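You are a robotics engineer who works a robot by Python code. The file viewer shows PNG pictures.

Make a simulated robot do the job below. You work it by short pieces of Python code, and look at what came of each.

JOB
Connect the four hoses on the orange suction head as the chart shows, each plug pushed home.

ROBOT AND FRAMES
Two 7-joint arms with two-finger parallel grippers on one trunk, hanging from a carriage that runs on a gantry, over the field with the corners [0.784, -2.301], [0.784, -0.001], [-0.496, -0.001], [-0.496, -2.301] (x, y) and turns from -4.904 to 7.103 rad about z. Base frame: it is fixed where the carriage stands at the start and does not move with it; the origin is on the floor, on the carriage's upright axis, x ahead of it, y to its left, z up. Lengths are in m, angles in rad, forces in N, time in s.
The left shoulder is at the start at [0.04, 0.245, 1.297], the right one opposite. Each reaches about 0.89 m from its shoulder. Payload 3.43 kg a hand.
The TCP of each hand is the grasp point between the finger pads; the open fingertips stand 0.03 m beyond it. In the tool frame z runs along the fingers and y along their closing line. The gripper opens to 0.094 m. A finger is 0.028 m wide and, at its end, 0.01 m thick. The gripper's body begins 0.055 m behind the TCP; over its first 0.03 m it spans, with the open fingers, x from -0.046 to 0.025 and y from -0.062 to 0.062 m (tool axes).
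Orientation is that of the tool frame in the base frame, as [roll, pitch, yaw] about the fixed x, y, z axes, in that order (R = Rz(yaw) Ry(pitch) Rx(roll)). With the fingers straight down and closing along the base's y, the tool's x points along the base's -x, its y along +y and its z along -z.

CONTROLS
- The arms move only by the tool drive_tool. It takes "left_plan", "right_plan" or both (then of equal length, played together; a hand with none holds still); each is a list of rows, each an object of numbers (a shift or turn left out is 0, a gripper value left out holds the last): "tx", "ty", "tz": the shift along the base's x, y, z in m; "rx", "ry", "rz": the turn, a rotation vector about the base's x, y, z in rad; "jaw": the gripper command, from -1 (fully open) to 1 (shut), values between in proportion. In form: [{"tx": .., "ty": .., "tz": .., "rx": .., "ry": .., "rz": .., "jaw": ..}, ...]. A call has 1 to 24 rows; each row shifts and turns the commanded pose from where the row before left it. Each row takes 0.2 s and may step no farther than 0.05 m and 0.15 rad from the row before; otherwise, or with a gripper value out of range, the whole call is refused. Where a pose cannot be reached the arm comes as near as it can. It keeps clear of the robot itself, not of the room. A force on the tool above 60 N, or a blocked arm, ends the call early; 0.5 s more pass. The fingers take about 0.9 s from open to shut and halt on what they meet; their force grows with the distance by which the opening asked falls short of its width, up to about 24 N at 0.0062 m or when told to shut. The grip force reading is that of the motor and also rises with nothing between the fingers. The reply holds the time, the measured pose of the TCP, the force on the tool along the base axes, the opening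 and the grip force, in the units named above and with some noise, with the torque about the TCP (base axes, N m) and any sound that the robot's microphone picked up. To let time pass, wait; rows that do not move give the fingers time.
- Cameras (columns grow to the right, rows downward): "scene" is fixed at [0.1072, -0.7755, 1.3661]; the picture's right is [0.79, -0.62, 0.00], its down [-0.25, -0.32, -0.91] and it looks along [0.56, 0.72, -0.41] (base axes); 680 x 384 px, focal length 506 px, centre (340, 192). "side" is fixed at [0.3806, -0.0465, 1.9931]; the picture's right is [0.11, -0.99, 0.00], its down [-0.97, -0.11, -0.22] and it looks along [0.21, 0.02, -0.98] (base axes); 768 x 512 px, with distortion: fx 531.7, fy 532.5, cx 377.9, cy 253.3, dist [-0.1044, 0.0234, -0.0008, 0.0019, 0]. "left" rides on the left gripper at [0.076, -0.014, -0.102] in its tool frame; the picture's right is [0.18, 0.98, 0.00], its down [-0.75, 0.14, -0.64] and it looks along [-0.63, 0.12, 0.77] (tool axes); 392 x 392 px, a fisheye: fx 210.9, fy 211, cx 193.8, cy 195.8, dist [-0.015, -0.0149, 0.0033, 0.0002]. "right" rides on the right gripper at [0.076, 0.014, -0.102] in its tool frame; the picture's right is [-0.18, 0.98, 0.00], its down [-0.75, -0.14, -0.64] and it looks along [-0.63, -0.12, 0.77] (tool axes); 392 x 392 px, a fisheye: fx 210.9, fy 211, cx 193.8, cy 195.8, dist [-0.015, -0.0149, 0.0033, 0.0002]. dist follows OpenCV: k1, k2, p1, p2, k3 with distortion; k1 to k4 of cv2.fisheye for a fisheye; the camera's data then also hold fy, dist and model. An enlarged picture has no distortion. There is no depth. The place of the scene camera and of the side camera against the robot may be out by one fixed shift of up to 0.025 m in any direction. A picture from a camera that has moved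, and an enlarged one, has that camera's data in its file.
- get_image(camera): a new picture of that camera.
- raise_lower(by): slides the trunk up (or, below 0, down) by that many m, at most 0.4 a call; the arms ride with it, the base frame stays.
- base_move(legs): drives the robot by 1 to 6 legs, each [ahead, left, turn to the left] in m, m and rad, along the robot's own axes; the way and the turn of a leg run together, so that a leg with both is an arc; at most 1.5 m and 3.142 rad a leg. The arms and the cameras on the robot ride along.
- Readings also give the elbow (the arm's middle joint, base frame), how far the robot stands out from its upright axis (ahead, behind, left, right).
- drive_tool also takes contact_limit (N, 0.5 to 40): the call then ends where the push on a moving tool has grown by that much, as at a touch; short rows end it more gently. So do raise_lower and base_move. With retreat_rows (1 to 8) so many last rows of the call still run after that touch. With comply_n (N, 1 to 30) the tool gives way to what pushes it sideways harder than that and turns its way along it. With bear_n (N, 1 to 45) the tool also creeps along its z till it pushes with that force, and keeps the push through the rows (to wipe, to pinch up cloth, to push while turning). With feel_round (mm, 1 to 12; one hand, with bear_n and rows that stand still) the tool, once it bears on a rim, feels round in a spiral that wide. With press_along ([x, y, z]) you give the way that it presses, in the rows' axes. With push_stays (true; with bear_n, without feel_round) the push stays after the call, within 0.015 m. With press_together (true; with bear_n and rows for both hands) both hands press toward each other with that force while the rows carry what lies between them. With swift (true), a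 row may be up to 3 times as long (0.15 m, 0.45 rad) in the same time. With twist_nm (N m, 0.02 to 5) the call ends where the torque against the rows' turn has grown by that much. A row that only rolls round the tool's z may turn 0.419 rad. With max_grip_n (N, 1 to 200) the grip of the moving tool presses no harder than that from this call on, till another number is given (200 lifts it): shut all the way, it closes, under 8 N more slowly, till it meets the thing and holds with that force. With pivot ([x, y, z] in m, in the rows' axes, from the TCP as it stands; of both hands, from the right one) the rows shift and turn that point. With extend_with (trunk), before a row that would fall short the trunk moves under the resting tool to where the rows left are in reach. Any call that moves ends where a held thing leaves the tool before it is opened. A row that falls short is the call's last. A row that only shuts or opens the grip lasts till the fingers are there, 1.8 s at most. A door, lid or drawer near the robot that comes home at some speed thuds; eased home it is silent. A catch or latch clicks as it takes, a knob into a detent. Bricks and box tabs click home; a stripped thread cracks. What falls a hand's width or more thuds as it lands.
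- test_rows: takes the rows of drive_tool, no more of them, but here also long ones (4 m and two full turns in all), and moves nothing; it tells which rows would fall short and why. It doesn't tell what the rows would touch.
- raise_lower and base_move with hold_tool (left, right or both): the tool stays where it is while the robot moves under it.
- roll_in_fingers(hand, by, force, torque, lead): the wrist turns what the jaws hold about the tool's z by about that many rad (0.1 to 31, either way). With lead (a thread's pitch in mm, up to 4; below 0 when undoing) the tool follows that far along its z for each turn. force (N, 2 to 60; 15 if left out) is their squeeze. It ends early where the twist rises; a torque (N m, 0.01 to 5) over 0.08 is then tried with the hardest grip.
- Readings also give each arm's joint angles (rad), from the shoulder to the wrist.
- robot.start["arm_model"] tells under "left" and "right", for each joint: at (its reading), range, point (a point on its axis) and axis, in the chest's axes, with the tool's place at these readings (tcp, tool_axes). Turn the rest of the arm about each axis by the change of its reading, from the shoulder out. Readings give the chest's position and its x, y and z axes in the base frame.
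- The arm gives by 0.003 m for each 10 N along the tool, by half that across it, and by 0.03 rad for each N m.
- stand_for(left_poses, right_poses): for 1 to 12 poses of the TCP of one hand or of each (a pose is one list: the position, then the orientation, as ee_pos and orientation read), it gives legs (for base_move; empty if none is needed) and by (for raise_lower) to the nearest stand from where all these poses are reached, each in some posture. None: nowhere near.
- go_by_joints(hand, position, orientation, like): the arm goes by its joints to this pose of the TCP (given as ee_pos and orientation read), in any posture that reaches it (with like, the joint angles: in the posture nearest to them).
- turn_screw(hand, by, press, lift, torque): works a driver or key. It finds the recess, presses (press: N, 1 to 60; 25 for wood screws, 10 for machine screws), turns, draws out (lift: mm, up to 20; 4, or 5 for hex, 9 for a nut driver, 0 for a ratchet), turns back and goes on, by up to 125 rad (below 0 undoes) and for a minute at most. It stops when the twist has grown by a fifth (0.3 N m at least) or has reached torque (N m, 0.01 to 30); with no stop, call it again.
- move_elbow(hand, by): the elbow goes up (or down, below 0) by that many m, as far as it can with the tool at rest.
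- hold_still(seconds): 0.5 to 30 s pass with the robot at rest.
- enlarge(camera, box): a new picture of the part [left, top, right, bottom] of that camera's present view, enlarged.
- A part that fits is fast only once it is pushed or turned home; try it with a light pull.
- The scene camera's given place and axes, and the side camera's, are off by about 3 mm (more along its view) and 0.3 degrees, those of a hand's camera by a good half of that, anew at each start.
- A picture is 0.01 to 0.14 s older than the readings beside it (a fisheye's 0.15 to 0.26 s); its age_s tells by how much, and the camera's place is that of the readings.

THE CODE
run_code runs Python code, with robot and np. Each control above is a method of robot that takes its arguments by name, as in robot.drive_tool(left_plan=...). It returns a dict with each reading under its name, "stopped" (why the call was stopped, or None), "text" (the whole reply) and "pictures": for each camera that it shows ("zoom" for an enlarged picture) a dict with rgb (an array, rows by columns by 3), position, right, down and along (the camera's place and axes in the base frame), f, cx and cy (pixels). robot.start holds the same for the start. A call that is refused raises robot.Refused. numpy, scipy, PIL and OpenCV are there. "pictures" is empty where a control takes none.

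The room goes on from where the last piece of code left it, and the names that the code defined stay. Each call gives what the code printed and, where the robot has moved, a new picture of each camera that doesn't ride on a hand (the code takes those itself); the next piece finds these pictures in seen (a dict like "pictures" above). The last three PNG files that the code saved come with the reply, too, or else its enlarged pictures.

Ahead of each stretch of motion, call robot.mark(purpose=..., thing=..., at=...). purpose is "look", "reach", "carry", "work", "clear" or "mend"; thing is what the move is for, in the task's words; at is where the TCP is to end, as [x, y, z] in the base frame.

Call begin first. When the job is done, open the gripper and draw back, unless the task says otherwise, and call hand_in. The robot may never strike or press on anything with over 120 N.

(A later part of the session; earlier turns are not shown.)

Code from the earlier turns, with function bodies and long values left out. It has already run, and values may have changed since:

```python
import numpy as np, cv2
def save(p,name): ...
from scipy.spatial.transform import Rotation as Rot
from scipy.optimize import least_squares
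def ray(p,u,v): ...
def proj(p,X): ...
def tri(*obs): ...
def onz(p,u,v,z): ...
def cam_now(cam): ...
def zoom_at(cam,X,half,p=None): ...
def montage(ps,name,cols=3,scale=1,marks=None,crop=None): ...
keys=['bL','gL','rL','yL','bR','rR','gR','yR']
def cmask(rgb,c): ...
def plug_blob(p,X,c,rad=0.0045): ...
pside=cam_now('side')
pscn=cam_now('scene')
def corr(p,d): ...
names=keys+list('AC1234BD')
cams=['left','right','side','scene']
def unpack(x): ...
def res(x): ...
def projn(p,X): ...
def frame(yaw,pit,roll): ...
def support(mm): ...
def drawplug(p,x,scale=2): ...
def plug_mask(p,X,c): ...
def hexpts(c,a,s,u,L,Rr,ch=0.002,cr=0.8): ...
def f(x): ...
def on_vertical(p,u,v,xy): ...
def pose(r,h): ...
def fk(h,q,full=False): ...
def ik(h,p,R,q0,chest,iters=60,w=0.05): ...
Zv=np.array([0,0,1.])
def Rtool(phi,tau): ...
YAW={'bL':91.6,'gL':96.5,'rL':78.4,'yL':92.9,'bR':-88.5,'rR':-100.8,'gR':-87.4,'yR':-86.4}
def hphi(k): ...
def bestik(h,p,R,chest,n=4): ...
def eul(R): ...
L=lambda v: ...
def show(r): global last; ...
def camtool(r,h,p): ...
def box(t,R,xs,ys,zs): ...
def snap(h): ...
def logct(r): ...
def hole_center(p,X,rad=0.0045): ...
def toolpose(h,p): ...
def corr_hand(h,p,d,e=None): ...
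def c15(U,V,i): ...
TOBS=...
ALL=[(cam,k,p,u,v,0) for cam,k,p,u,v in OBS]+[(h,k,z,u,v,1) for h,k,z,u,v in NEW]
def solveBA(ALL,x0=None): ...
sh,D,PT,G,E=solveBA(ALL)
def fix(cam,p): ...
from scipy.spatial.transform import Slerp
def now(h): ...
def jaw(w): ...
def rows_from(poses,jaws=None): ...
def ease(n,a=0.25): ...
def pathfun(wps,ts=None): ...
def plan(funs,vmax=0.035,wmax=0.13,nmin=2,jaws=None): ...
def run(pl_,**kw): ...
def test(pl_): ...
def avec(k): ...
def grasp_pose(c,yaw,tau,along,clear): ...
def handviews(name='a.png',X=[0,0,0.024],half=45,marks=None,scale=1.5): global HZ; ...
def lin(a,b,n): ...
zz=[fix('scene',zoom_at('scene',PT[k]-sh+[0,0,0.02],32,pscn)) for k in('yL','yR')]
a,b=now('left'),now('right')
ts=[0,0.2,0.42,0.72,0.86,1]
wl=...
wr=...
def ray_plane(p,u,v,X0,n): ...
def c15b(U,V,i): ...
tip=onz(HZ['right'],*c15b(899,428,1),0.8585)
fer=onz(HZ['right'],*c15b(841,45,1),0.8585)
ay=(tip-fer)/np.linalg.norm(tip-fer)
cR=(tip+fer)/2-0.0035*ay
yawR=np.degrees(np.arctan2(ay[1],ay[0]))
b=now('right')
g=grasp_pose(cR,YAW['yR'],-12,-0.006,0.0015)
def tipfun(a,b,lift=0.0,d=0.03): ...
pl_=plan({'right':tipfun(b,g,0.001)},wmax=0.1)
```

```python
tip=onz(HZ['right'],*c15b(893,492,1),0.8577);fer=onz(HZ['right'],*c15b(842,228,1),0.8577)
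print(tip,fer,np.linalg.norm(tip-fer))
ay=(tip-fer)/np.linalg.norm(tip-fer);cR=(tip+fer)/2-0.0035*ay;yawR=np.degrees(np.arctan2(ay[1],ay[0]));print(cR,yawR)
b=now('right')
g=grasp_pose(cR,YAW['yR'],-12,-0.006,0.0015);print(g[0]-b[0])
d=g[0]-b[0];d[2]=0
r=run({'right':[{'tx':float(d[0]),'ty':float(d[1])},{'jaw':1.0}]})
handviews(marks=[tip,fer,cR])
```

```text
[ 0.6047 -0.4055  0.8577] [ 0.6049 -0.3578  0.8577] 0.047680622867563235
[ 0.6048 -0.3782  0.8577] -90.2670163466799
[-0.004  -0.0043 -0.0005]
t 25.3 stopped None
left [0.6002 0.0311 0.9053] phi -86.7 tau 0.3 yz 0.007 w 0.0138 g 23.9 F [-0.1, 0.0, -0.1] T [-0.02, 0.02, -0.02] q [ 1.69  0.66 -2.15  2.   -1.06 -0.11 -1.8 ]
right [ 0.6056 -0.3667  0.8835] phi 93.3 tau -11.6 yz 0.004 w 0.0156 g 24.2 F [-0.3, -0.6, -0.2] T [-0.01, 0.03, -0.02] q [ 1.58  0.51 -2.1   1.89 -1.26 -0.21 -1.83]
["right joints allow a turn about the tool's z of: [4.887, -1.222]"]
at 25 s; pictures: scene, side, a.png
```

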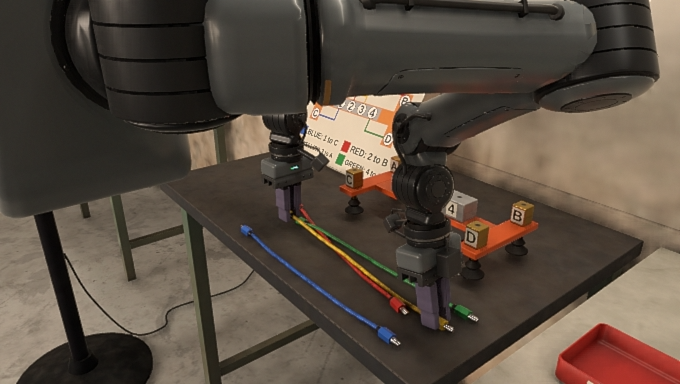

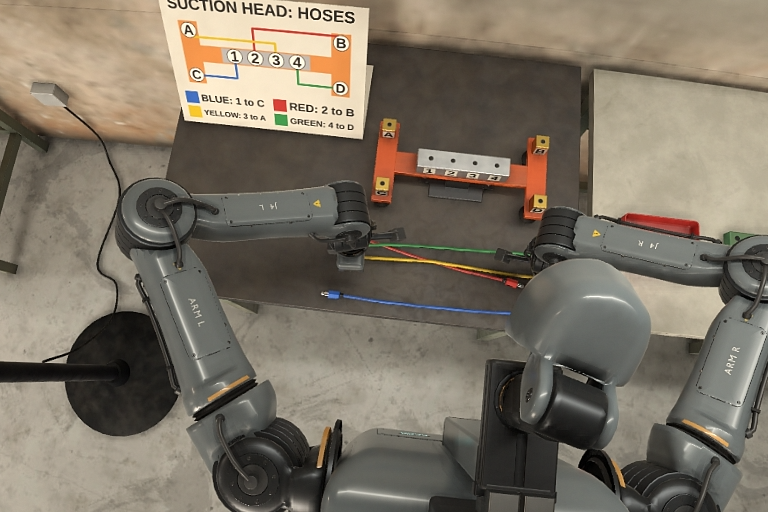

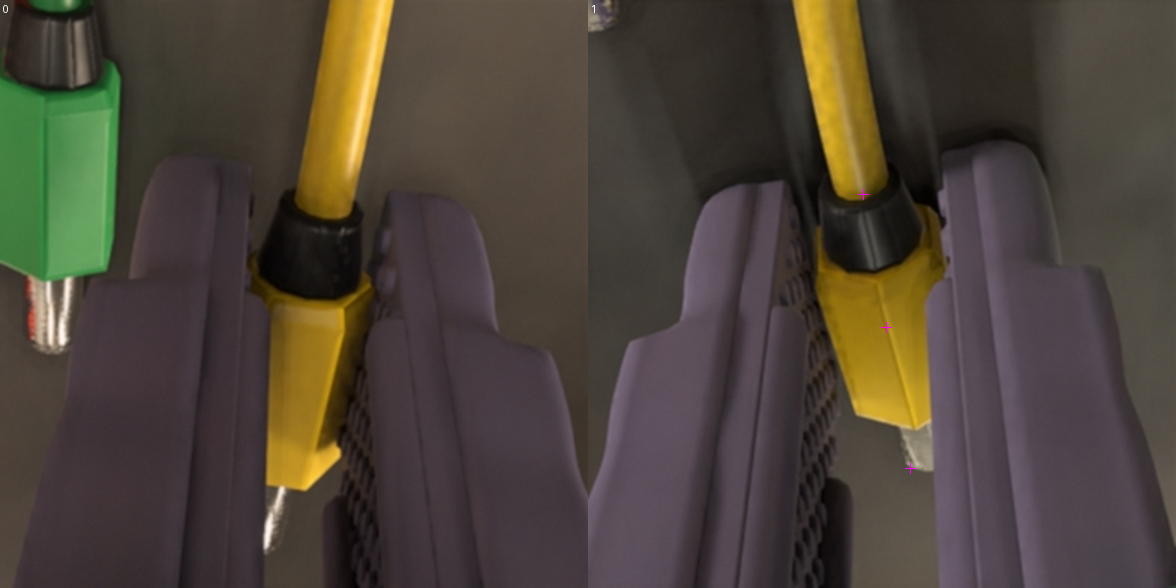

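```python
IN={}
a,b=now('left'),now('right')
IN['left']=dict(c=np.array([-0.006,0,0.0226]),a=np.array([-1.,0,0]))
cb=b[1].T@(cR-b[0]);cb[1]=0;ab=b[1].T@np.array([np.cos(np.radians(-86.7)),np.sin(np.radians(-86.7)),0]);ab[1]=0
IN['right']=dict(c=cb,a=ab/np.linalg.norm(ab));print(IN)
TIP=0.027
def sm(s,a,b):
    t=np.clip((s-a)/(b-a),0,1);return t*t*(3-2*t)
def theta(h): a=IN[h]['a'];return np.degrees(np.arctan2(a[2],-a[0]))
def azim(R): y=R[:,1];return np.degrees(np.arctan2(y[0],-y[1]))
def wrap(d): return (d+180)%360-180
def over(h,sock,phi,gap):
    R=Rtool(phi,90-theta(h));c=np.array(sock)+Zv*(gap+TIP);return c-R@IN[h]['c'],R
def arch(sL,sR,phiL,phiR,gap=0.02,ztop=1.035,bow=(0,0),send=0.8,extra=0.0):
    S={'left':now('left'),'right':now('right')};C0={h:S[h][0]+S[h][1]@IN[h]['c'] for h in S}
    C1={'left':PT[sL]+Zv*(gap+TIP),'right':PT[sR]+Zv*(gap+TIP)};phi1={'left':phiL,'right':phiR}
    def dec(C):
        d=(C['left']-C['right'])[:2];return (C['left']+C['right'])/2,np.linalg.norm(d),np.degrees(np.arctan2(d[1],d[0]))
    M0,d0,p0=dec(C0);M1,d1,p1=dec(C1);Lf=d0-0.04
    def mk(h):
        sg=1 if h=='left' else -1;inpl=lambda p:(p-180 if h=='left' else p)
        e0=wrap(azim(S[h][1])-inpl(p0));roll=wrap(phi1[h]-inpl(p1))
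        def base(s):
            al=np.radians(90)*sm(s,0.02,0.68)
            dn=Lf*np.sinc(al/np.pi)+0.04*np.cos(al)-0.008*sm(s,0,0.15)
            d=dn+(d1-(Lf*2/np.pi-0.008))*sm(s,0.45,send+0.08)+extra*np.sin(np.pi*sm(s,0.4,send+0.1))
            p=p0+(p1-p0)*sm(s,0.3,send+0.05)
            M=M0+(M1-M0)*sm(s,0.25,send+0.08)+np.r_[bow,0]*np.sin(np.pi*sm(s,0.15,send+0.08))
            c=M+sg*d/2*np.array([np.cos(np.radians(p)),np.sin(np.radians(p)),0])
            u=np.clip(s/0.58,0,1);up=np.sin(np.pi/2*u)
            c[2]=C0[h][2]+(ztop-C0[h][2])*up+(C1[h][2]-ztop)*sm(s,send-0.05,1)
            R=Rtool(inpl(p)+e0*(1-sm(s,0.05,0.5)),np.degrees(al)-theta(h))@Rot.from_rotvec(-IN[h]['a']*np.radians(roll)*sm(s,0.2,send+0.05)).as_matrix()
            return c,R
        dR=Rot.from_matrix(S[h][1]@base(0)[1].T).as_rotvec()
        def f(s):
            c,R=base(s);R=Rot.from_rotvec(dR*(1-sm(s,0,0.3))).as_matrix()@R
            return c-R@IN[h]['c'],R
        return f
    return {h:mk(h) for h in S}
CH=np.array([0.2005,-0.167,1.299])
def trace(F,n=13):
    for h,f in F.items():
        q=np.array(last[h+'_joint angles'])
        for s in np.linspace(0,1,n):
            t,R=f(s);q,e,m,el=ik(h,t,R,q,CH,iters=25,w=0.02);print(h,round(s,2),(t+R@IN[h]['c']).round(3),'a',(R@IN[h]['a']).round(2),'wr',(t-0.19*R[:,2]).round(2),q.round(2),round(e,3),round(m,2),el.round(2))
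F=arch('A','3',-60,15)
trace(F)
pl_=plan(F,vmax=0.04,wmax=0.14);test(pl_)
```

```text
{'left': {'c': array([-0.006 ,  0.    ,  0.0226]), 'a': array([-1.,  0.,  0.])}, 'right': {'c': array([-0.0073,  0.    ,  0.0294]), 'a': array([-0.9791,  0.    ,  0.2034])}}
left 0.0 [0.599 0.037 0.883] a [-0.06  1.   -0.  ] wr [0.6  0.03 1.1 ] [ 1.61  0.7  -2.05  1.98 -1.14 -0.14 -1.84] 0.0 0.33 [0.52 0.28 1.29]
left 0.08 [0.6   0.035 0.917] a [-0.06  1.   -0.04] wr [0.6  0.04 1.13] [ 1.64  0.76 -1.98  2.05 -1.18 -0.1  -1.83] 0.0 0.28 [0.51 0.29 1.31]
left 0.17 [0.6   0.032 0.949] a [-0.05  0.98 -0.2 ] wr [0.6  0.07 1.16] [ 1.64  0.91 -1.89  2.11 -1.14 -0.02 -1.92] 0.0 0.33 [0.47 0.33 1.31]
left 0.25 [0.6   0.025 0.978] a [-0.04  0.9  -0.43] wr [0.59 0.11 1.17] [ 1.57  1.1  -1.77  2.15 -1.01  0.09 -2.06] 0.0 0.36 [0.42 0.37 1.29]
left 0.33 [0.612 0.015 1.002] a [-0.02  0.75 -0.66] wr [0.59 0.15 1.16] [ 1.43  1.26 -1.66  2.16 -0.77  0.21 -2.18] 0.0 0.36 [0.37 0.39 1.28]
left 0.42 [0.648 0.004 1.02 ] a [ 0.01  0.52 -0.85] wr [0.6  0.18 1.13] [ 1.25  1.3  -1.6   2.06 -0.45  0.37 -2.24] 0.0 0.45 [0.35 0.4  1.26]
left 0.5 [ 0.698 -0.007  1.031] a [ 0.03  0.28 -0.96] wr [0.64 0.19 1.09] [ 1.1   1.23 -1.55  1.9  -0.13  0.51 -2.18] 0.0 0.62 [0.37 0.39 1.23]
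left 0.58 [ 0.752 -0.016  1.035] a [ 0.02  0.09 -1.  ] wr [0.67 0.18 1.06] [ 0.98  1.09 -1.49  1.71  0.1   0.58 -2.06] 0.0 0.8 [0.4  0.37 1.2 ]
left 0.67 [ 0.802 -0.018  1.035] a [ 0.  0. -1.] wr [0.71 0.17 1.04] [ 0.95  0.97 -1.44  1.55  0.18  0.6  -1.97] 0.0 0.97 [0.42 0.34 1.18]
left 0.75 [ 0.844 -0.014  1.035] a [ 0.  0. -1.] wr [0.74 0.17 1.04] [ 0.97  0.89 -1.43  1.42  0.17  0.6  -1.95] 0.0 1.06 [0.44 0.32 1.17]
left 0.83 [ 0.868 -0.012  1.028] a [ 0.  0. -1.] wr [0.76 0.17 1.03] [ 0.99  0.83 -1.43  1.31  0.18  0.62 -1.93] 0.0 1.07 [0.45 0.31 1.16]
left 0.92 [ 0.872 -0.012  1.014] a [ 0.  0. -1.] wr [0.77 0.17 1.02] [ 0.98  0.8  -1.44  1.26  0.2   0.64 -1.93] 0.0 1.07 [0.46 0.3  1.16]
left 1.0 [ 0.872 -0.012  1.007] a [ 0.  0. -1.] wr [0.77 0.17 1.01] [ 0.97  0.79 -1.45  1.24  0.22  0.65 -1.93] 0.0 1.07 [0.46 0.3  1.15]
right 0.0 [ 0.606 -0.378  0.858] a [ 0.06 -1.    0.  ] wr [ 0.6  -0.33  1.07] [ 1.59  0.5  -2.11  1.89 -1.26 -0.21 -1.82] 0.0 0.21 [ 0.55 -0.55  1.29]
right 0.08 [ 0.606 -0.376  0.897] a [ 0.06 -1.   -0.04] wr [ 0.6  -0.33  1.11] [ 1.69  0.55 -2.09  1.98 -1.27 -0.13 -1.8 ] 0.0 0.2 [ 0.54 -0.57  1.32]
right 0.17 [ 0.606 -0.372  0.935] a [ 0.05 -0.98 -0.2 ] wr [ 0.6  -0.36  1.15] [ 1.74  0.71 -2.02  2.06 -1.22 -0.04 -1.88] 0.0 0.25 [ 0.51 -0.61  1.33]
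right 0.25 [ 0.606 -0.366  0.969] a [ 0.04 -0.9  -0.43] wr [ 0.6  -0.41  1.18] [ 1.73  0.94 -1.9   2.12 -1.13  0.06 -2.01] 0.0 0.34 [ 0.46 -0.67  1.32]
right 0.33 [ 0.616 -0.35   0.997] a [ 0.02 -0.75 -0.66] wr [ 0.6  -0.45  1.19] [ 1.61  1.15 -1.76  2.16 -0.94  0.12 -2.09] 0.0 0.35 [ 0.41 -0.71  1.3 ]
right 0.42 [ 0.639 -0.322  1.018] a [-0.01 -0.52 -0.85] wr [ 0.58 -0.47  1.17] [ 1.41  1.27 -1.65  2.2  -0.61  0.1  -2.08] 0.0 0.32 [ 0.37 -0.73  1.28]
right 0.5 [ 0.672 -0.288  1.031] a [-0.03 -0.28 -0.96] wr [ 0.57 -0.45  1.14] [ 1.18  1.26 -1.6   2.22 -0.21 -0.07 -2.04] 0.0 0.29 [ 0.36 -0.73  1.25]
right 0.58 [ 0.71  -0.252  1.035] a [-0.02 -0.09 -1.  ] wr [ 0.56 -0.4   1.1 ] [ 0.99  1.11 -1.57  2.19  0.16 -0.33 -2.08] 0.0 0.32 [ 0.39 -0.7   1.2 ]
right 0.67 [ 0.749 -0.224  1.035] a [-0. -0. -1.] wr [ 0.57 -0.33  1.09] [ 0.89  0.89 -1.55  2.11  0.44 -0.6  -2.19] 0.0 0.4 [ 0.43 -0.66  1.15]
right 0.75 [ 0.781 -0.207  1.035] a [-0.  0. -1.] wr [ 0.58 -0.28  1.09] [ 0.9   0.7  -1.57  2.01  0.65 -0.82 -2.32] 0.0 0.5 [ 0.46 -0.61  1.12]
right 0.83 [ 0.802 -0.197  1.028] a [-0. -0. -1.] wr [ 0.6  -0.25  1.08] [ 0.94  0.59 -1.63  1.9   0.77 -0.9  -2.35] 0.0 0.61 [ 0.48 -0.57  1.12]
right 0.92 [ 0.806 -0.195  1.014] a [-0. -0. -1.] wr [ 0.6  -0.25  1.07] [ 0.96  0.57 -1.68  1.86  0.79 -0.88 -2.32] 0.0 0.65 [ 0.49 -0.57  1.12]
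right 1.0 [ 0.806 -0.195  1.007] a [-0. -0. -1.] wr [ 0.6  -0.25  1.06] [ 0.97  0.56 -1.71  1.84  0.8  -0.88 -2.3 ] 0.0 0.66 [ 0.49 -0.57  1.12]
40 every row is in reach
at 25 s; pictures: scene, side
```

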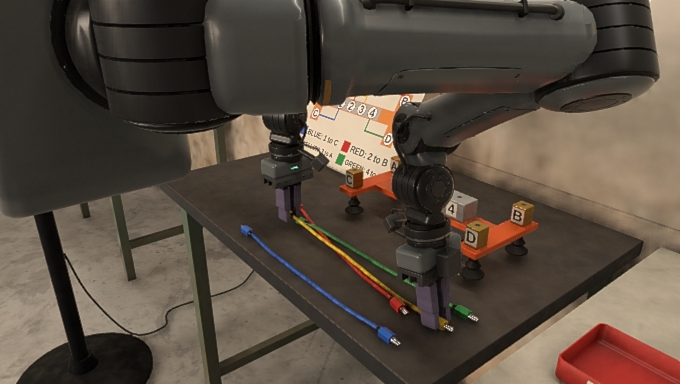

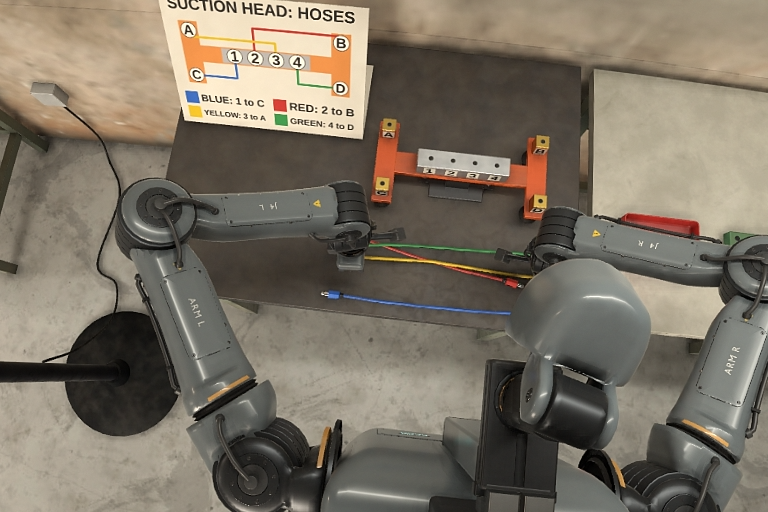

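```python
t,R=now('right');print(t,pose(last,'right')[0])
zz=fix('scene',zoom_at('scene',cR-sh-D['scene'][:3],32,pscn))
mk=box(t,R,(-.014,.014),(-.008,.008),(.03,))+[cR+0.027*ay,cR+0.012*ay]
montage([zz],'a.png',scale=2,marks=mk)
```

```text
[ 0.6051 -0.365   0.885 ] [ 0.6056 -0.3667  0.8835]
at 25 s; pictures: a.png
```

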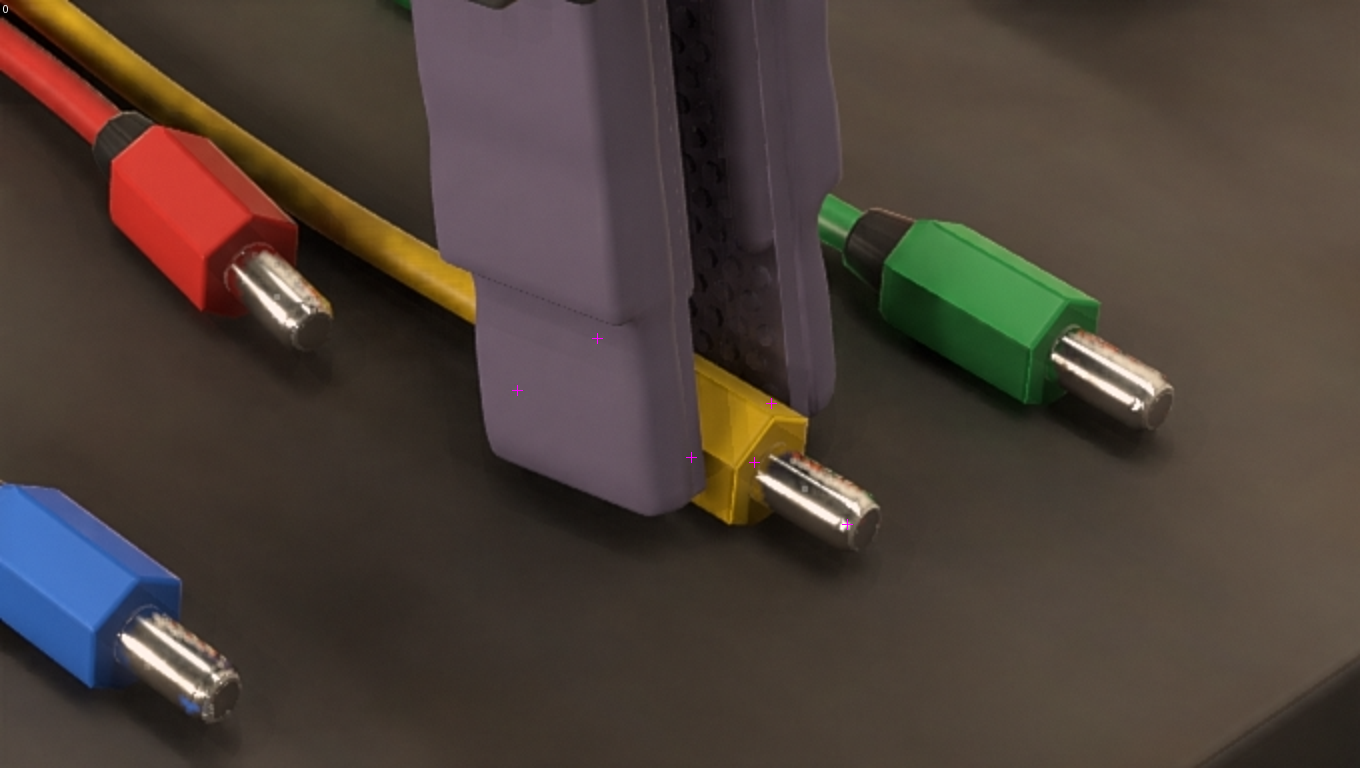

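```python
def now(h):
    t,R=toolpose(h,cam_now(h));t2,R2=pose(last,h)
    return (t+t2)/2,Rot.from_matrix([R,R2]).mean().as_matrix()
print(toolpose('left',cam_now('left'))[0])
IN['right']['c']=np.array([-0.0065,0,0.0275])
def plan(funs,vmax=0.035,wmax=0.13,nmin=2,jaws=None,ea=0.2):
    sg=np.linspace(0,1,201);cost=np.zeros(200)
    for h,f in funs.items():
        ps=[f(s) for s in sg];P=np.array([p[0] for p in ps]);Rs=Rot.from_matrix([p[1] for p in ps])
        cost=np.maximum(cost,np.maximum(np.linalg.norm(np.diff(P,axis=0),axis=1)/vmax,(Rs[1:]*Rs[:-1].inv()).magnitude()/wmax))
    cum=np.r_[0,np.cumsum(cost+0.1*cost.mean()+1e-9)];cum/=cum[-1]
    for n in range(nmin,120):
        ss=np.interp(ease(n,ea),cum,sg);out={h:rows_from([f(s) for s in ss],None if not jaws or h not in jaws else [jaws[h](s) if callable(jaws[h]) else jaws[h] for s in ss[1:]]) for h,f in funs.items()}
        if all(np.linalg.norm([r['tx'],r['ty'],r['tz']])<=vmax and np.linalg.norm([r['rx'],r['ry'],r['rz']])<=wmax for rs in out.values() for r in rs): return out
F=arch('A','3',-60,15,gap=0.018)
pl_=plan(F,vmax=0.036,wmax=0.135);test(pl_)
robot.mark(purpose='carry',thing='yellow hose to sockets A and 3',at=L(F['left'](1)[0]))
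r=run(pl_)
for h in F: print(h,now(h)[0]-F[h](1)[0])
def tipw(h):
    t,R=now(h);return t+R@(IN[h]['c']+TIP*IN[h]['a'])
handviews(X=[-0.03,0,0.024],half=45,marks=[PT['A'],PT['3'],tipw('left'),tipw('right')])
```

```text
[0.6    0.0313 0.9054]
24 every row is in reach
t 30.6 stopped None
left [0.8594 0.0069 1.0103] phi -60.0 tau 89.7 yz -0.000 w 0.0138 g 24.5 F [-0.7, -0.1, -0.5] T [-0.02, 0.02, -0.01] q [ 1.1   0.78 -1.73  1.22  0.46  0.61 -1.75]
right [ 0.7809 -0.2021  1.0153] phi 15.6 tau 78.3 yz -0.000 w 0.0136 g 23.5 F [-0.9, -0.1, 0.0] T [-0.01, 0.0, 0.02] q [ 1.02  0.57 -1.78  1.83  0.8  -0.87 -2.24]
["left joints allow a turn about the tool's z of: [1.745, -6.109]", "right joints allow a turn about the tool's z of: [5.236, -1.571]"]
left [-0.0003 -0.0018  0.0004]
right [-0.0019  0.0009 -0.0021]
at 31 s; pictures: scene, side, a.png
```

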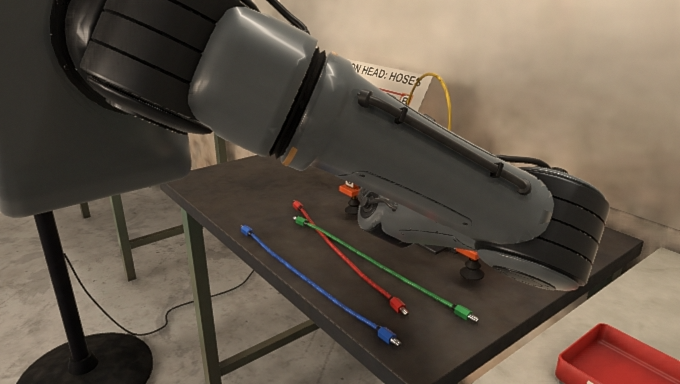

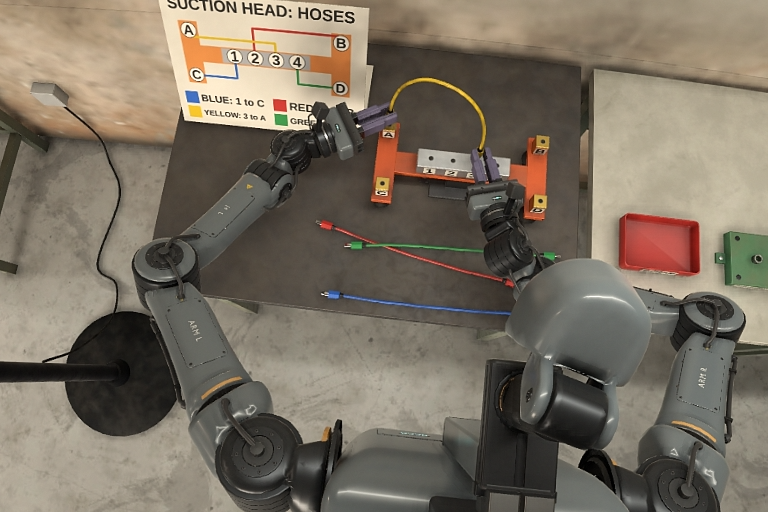

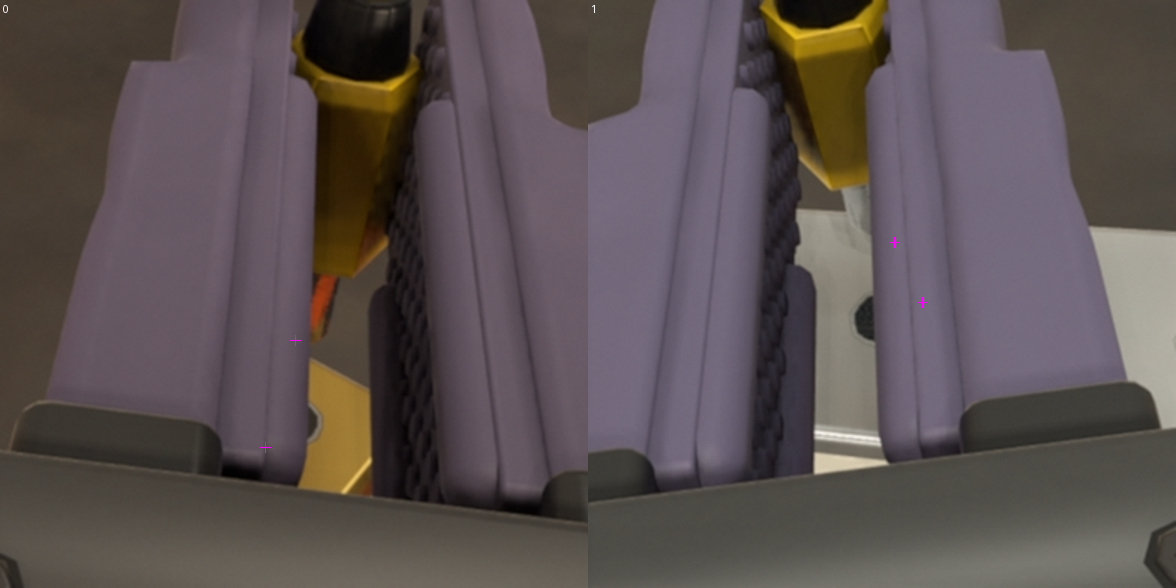

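```python
cl,cr=fix('left',cam_now('left')),fix('right',cam_now('right'))
SO=[PT[k] for k in 'AC1234BD']
montage([cl,cr],'a.png',scale=2,marks=SO)
def fzoom(cam,X,half=43):
    p=pside if cam=='side' else pscn
    return fix(cam,zoom_at(cam,np.array(X)-sh-D[cam][:3],half,p))
mk=SO+sum([box(*now(h),(.014,),(-.007,.007),(.03,)) for h in('left','right')],[])
zs=[fzoom('side',PT['A']+[0,0,0.03]),fzoom('side',PT['3']+[0,0,0.03])]
montage(zs,'b.png',marks=mk)
```

```text
at 31 s; pictures: a.png, b.png
```

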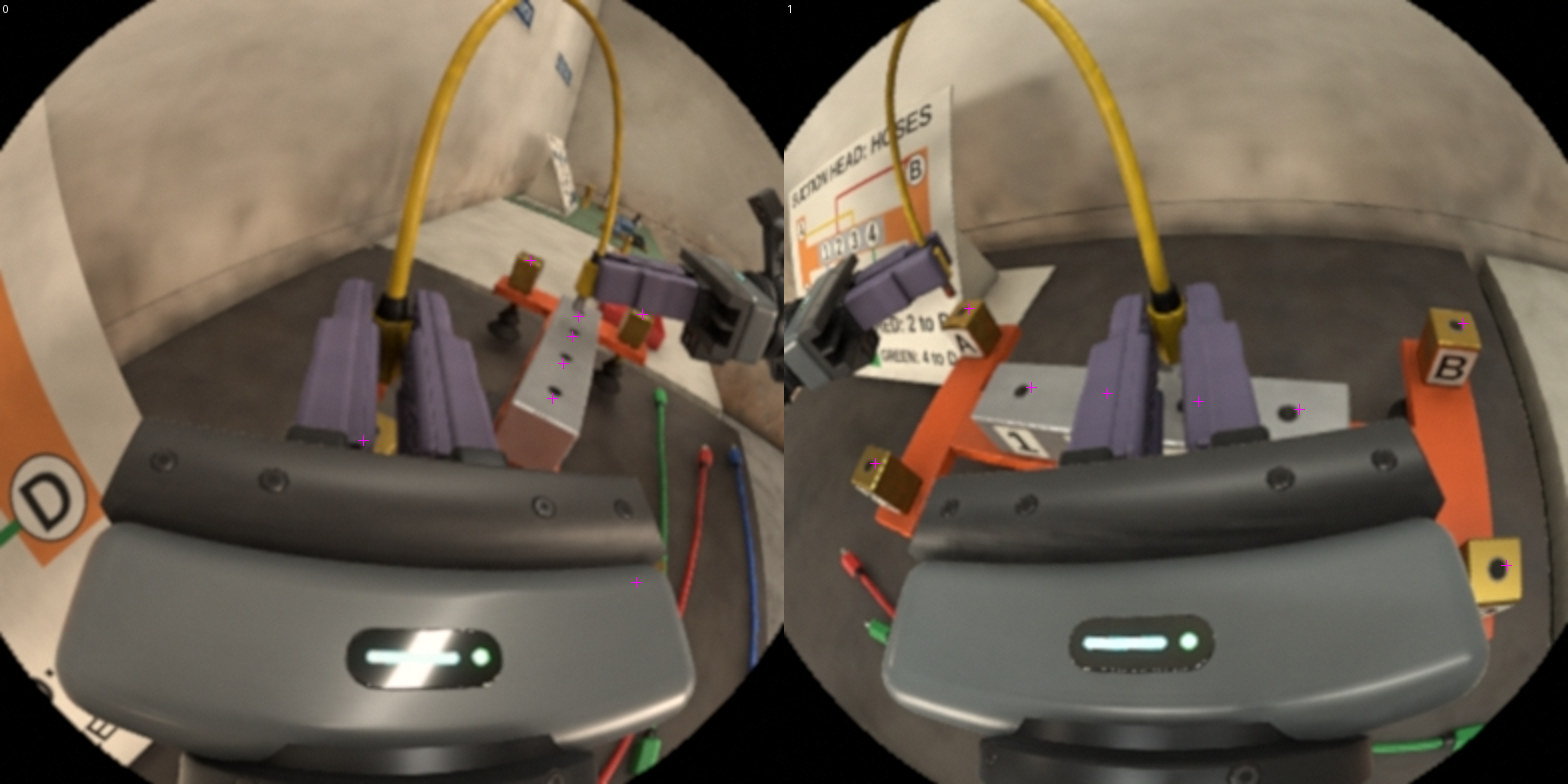

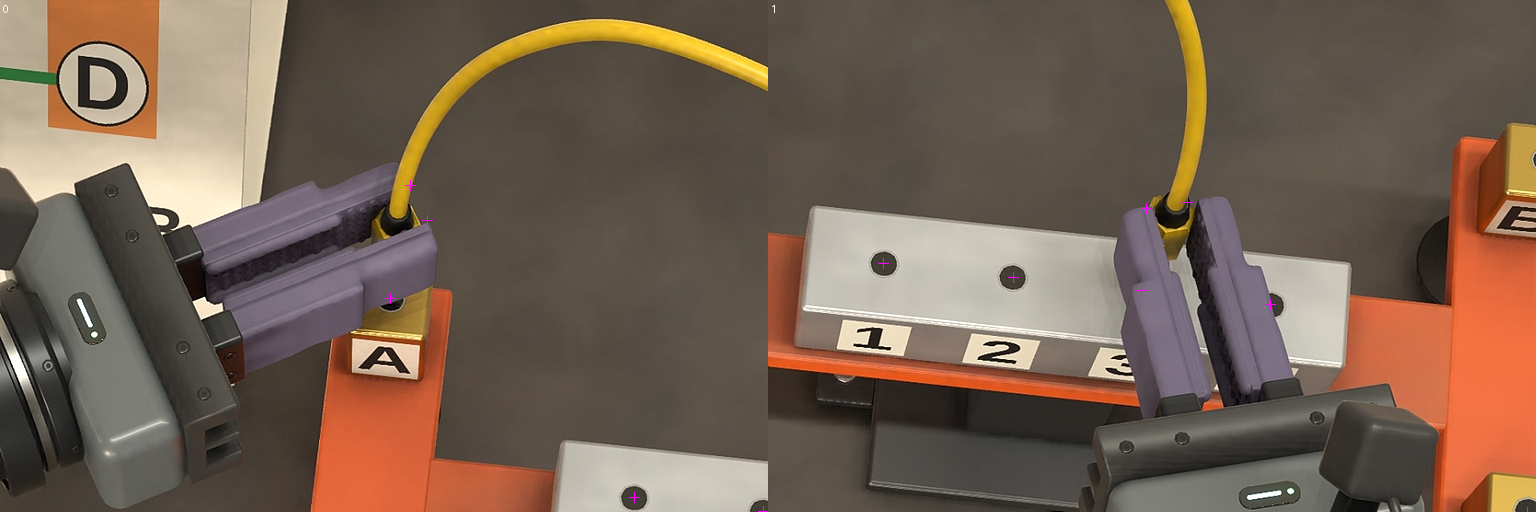

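```python
def holes_seen(h,ks,show_=True,name='a.png'):
    p=cam_now(h);out=[];ims=[]
    for k in ks:
        z=zoom_at(h,PT[k],30,p);zf=fix(h,z)
        c=hole_center2(zf,PT[k])
        zz=dict(zf);zz['rgb']=np.ascontiguousarray(z['rgb'].astype(np.uint8)).copy()
        if c is not None:
            out.append((h,k,z,c[0],c[1]));cv2.circle(zz['rgb'],(int(round(c[0])),int(round(c[1]))),2,(0,255,255),-1)
        ims.append(zz)
    return out,ims
def hole_center2(p,X,rad=0.0043,search=0.008):
    # match the dark disc on the socket's top plane, seen rectified
    n=121;px=0.0003;g=(np.arange(n)-n//2)*px;GX,GY=np.meshgrid(g,g,indexing='ij')
    W=np.stack([X[0]+GX.ravel(),X[1]+GY.ravel(),np.full(n*n,X[2])],1);uv=projn(p,W).astype(np.float32)
    im=cv2.remap(p['rgb'].astype(np.float32)[...,:2].mean(2),uv[:,0].reshape(n,n),uv[:,1].reshape(n,n),cv2.INTER_LINEAR,borderMode=cv2.BORDER_REPLICATE)
    m=23;yy,xx=np.mgrid[-m:m+1,-m:m+1]*px;T=np.clip((np.hypot(xx,yy)-rad)/0.0006+0.5,0,1).astype(np.float32)
    sc=cv2.matchTemplate(im,T,cv2.TM_CCOEFF_NORMED);o=sc.shape[0]//2
    ii,jj=np.mgrid[:sc.shape[0],:sc.shape[1]];sc2=np.where(np.hypot(ii-o,jj-o)*px<search,sc,-1)
    i,j=np.unravel_index(sc2.argmax(),sc.shape)
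    if sc[i,j]<0.8: return None
    di=0.5*(sc[i-1,j]-sc[i+1,j])/(sc[i-1,j]-2*sc[i,j]+sc[i+1,j]);dj=0.5*(sc[i,j-1]-sc[i,j+1])/(sc[i,j-1]-2*sc[i,j]+sc[i,j+1])
    return projn(p,X+[(i+di-o)*px,(j+dj-o)*px,0])[0]
oL,iL=holes_seen('left',['1','2','3','B','D']);oR,iR=holes_seen('right',['A','C','1','4','B','D'])
montage(iL+iR,'a.png',cols=4,marks=SO)
def cw(h):
    t,R=now(h);return t+R@IN[h]['c']
XV={'left':zoom_at('right',cw('left')-[0,0,0.01],30),'right':zoom_at('left',cw('right')-[0,0,0.01],30)}
montage([fix('right',XV['left']),fix('left',XV['right'])],'b.png',scale=2,marks=[tipw('left'),tipw('right'),cw('left'),cw('right')])
```

```text
at 31 s; pictures: a.png, b.png
```

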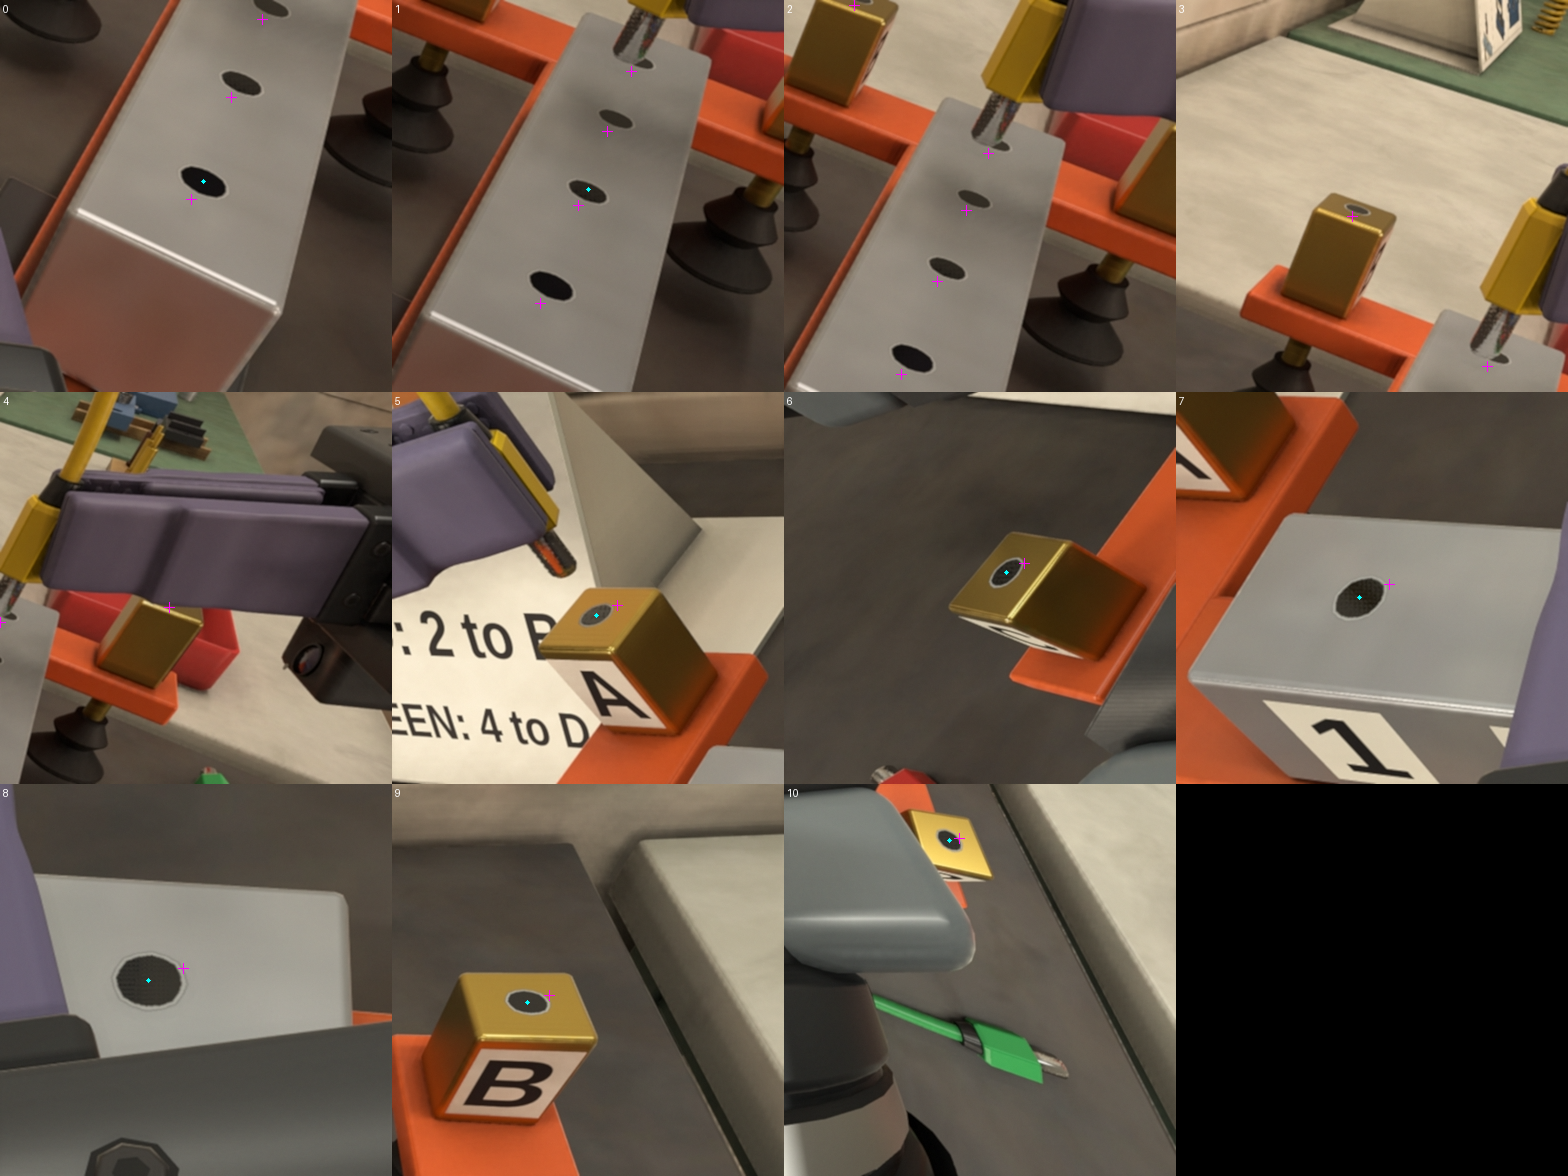

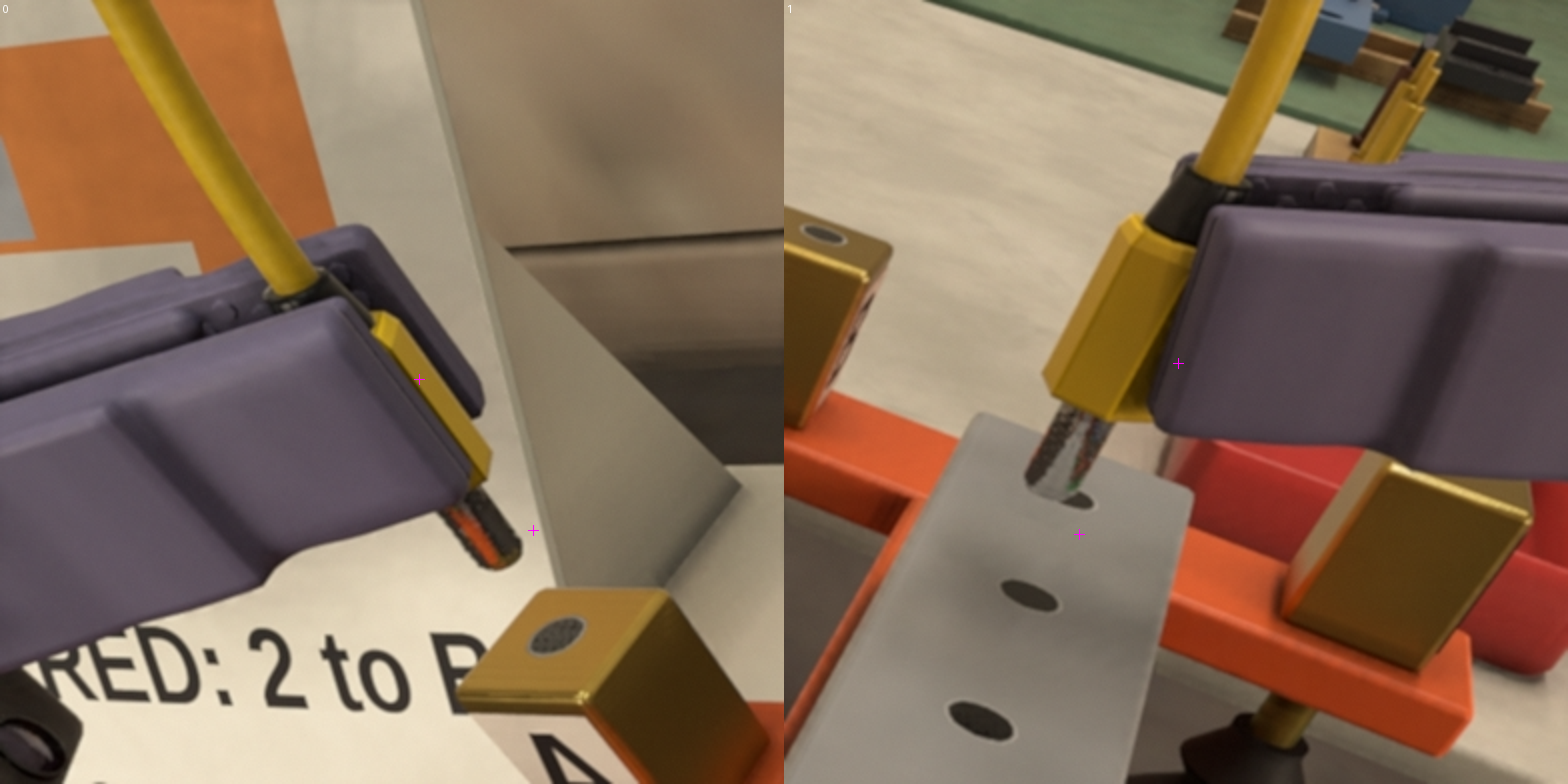

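```python
oL=[oL[0],('left','2',iL[1] and zoom_at('left',PT['2'],30),196,191),('left','3',zoom_at('left',PT['3'],30),190,199),('left','B',zoom_at('left',PT['B'],30),180,209)]
ALL+=[(*o,2) for o in oL+oR]
def solveBA(ALL,sp=0.002,sr=0.005):
    stops=sorted({(o[0],o[5]) for o in ALL if o[0] in('left','right')})
    n0=27+3*len(names)
    TP={id(o[2]):toolpose(o[0],o[2]) for o in ALL+[(t[0],0,t[2]) for t in TOBS] if o[0] in('left','right')}
    def parts(x):
        sh,D,pts=unpack(x);g=x[n0:n0+7];E={s:x[n0+7+6*i:n0+13+6*i] for i,s in enumerate(stops)};return sh,D,pts,g,E
    def ch(h,p,d,e=0):
        t,R=TP[id(p)];return corr(p,np.r_[R@d[:3],R@d[3:6]]+e)
    def res(x):
        sh,D,pts,g,E=parts(x);r=list(sh/0.015)
        for c in cams:
            s=(0.0018,0.003) if c in('left','right') else (0.003,0.005)
            r+=list(D[c][:3]/s[0])+list(D[c][3:]/s[1])
        for e in E.values(): r+=list(e[:3]/sp)+list(e[3:]/sr)
        r+=list((g[:3]-[0.0138,0.0473,0.0298])/0.0004)
        for cam,k,p,u,v,s in ALL:
            if cam in('side','scene'):
                d=D[cam].copy();d[:3]+=sh;q=corr(p,d)
            else: q=ch(cam,p,D[cam],E[(cam,s)])
            r+=list((projn(q,pts[k])[0]-[u,v])/(2.0 if k in keys else 0.8))
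        for h,key,p,u,v,sg in TOBS:
            X=[key[1]*g[0],key[2]*g[1],g[2]] if key[0]=='f' else [g[3],[-g[5],-g[6],g[6],g[5]][key[1]],g[4]]
            t,R=TP[id(p)];r+=list((proj(ch(h,p,D[h]),t+R@X)-[u,v])/sg)
        zs=np.array([pts[k][2] for k in 'AC1234BD']);r+=list((zs-zs.mean())/0.0002)
        zs=np.array([pts[k][2] for k in keys]);r+=list((zs-zs.mean())/0.001)+[(zs.mean()-0.8577)/0.001]
        return np.array(r)
    x0=np.r_[sh,D['left'],D['right'],D['side'],D['scene'],np.concatenate([PT[n] for n in names]),G,np.zeros(6*len(stops))]
    s=least_squares(res,x0,loss='soft_l1',x_scale=0.001,max_nfev=30)
    print('cost',s.cost,'max res',np.abs(res(s.x)).max())
    return parts(s.x)
sh,D,PT,G,E=solveBA(ALL);print(sh,D,G)
for k,v in E.items(): print(k,v)
for n in names: print(n,PT[n])
OWN={h:zoom_at(h,cw(h),40) for h in('left','right')}
montage([OWN['left'],OWN['right']],'a.png',scale=2)
```

```text
cost 28.843612693617466 max res 1.9200238205374345
[-0.0044 -0.001  -0.0183] {'left': array([-0.002 , -0.0003,  0.0035, -0.0017,  0.003 ,  0.0015]), 'right': array([-0.    , -0.0001, -0.0019,  0.0004,  0.001 ,  0.0018]), 'side': array([-0.0017,  0.    ,  0.0014,  0.0034,  0.002 , -0.0018]), 'scene': array([ 0.0014, -0.0001, -0.0021,  0.0034, -0.0012,  0.002 ])} [ 0.0137  0.0476  0.0297  0.0223 -0.0621  0.0406  0.0223]
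('left', 0) [-0.0003 -0.0005 -0.0002  0.0023  0.0022 -0.0007]
('left', 1) [-0.0003  0.0005  0.002  -0.0004  0.0084 -0.0002]
('left', 2) [-0.0008  0.0032 -0.0032 -0.002  -0.0009 -0.0028]
('right', 0) [ 0.0001 -0.0001 -0.0012  0.0029  0.0013 -0.0001]
('right', 1) [ 0.0004  0.0002 -0.0002  0.0011  0.0052 -0.0008]
('right', 2) [ 0.0011 -0.0032  0.0001 -0.001  -0.0018 -0.0067]
bL [0.5172 0.0669 0.858 ]
gL [0.6293 0.0316 0.8573]
rL [0.6663 0.1026 0.8581]
yL [0.7076 0.0529 0.8584]
bR [ 0.5208 -0.3502  0.8589]
rR [ 0.5851 -0.3071  0.8582]
gR [ 0.6518 -0.3849  0.8581]
yR [ 0.7294 -0.3639  0.8589]
A [ 0.8697 -0.0116  0.9603]
C [ 0.7392 -0.0116  0.9602]
1 [ 0.8043 -0.1044  0.9602]
2 [ 0.8041 -0.1497  0.9603]
3 [ 0.804  -0.1945  0.9602]
4 [ 0.804  -0.2395  0.9602]
B [ 0.8689 -0.3321  0.9603]
D [ 0.7387 -0.332   0.9602]
at 31 s; pictures: a.png
```

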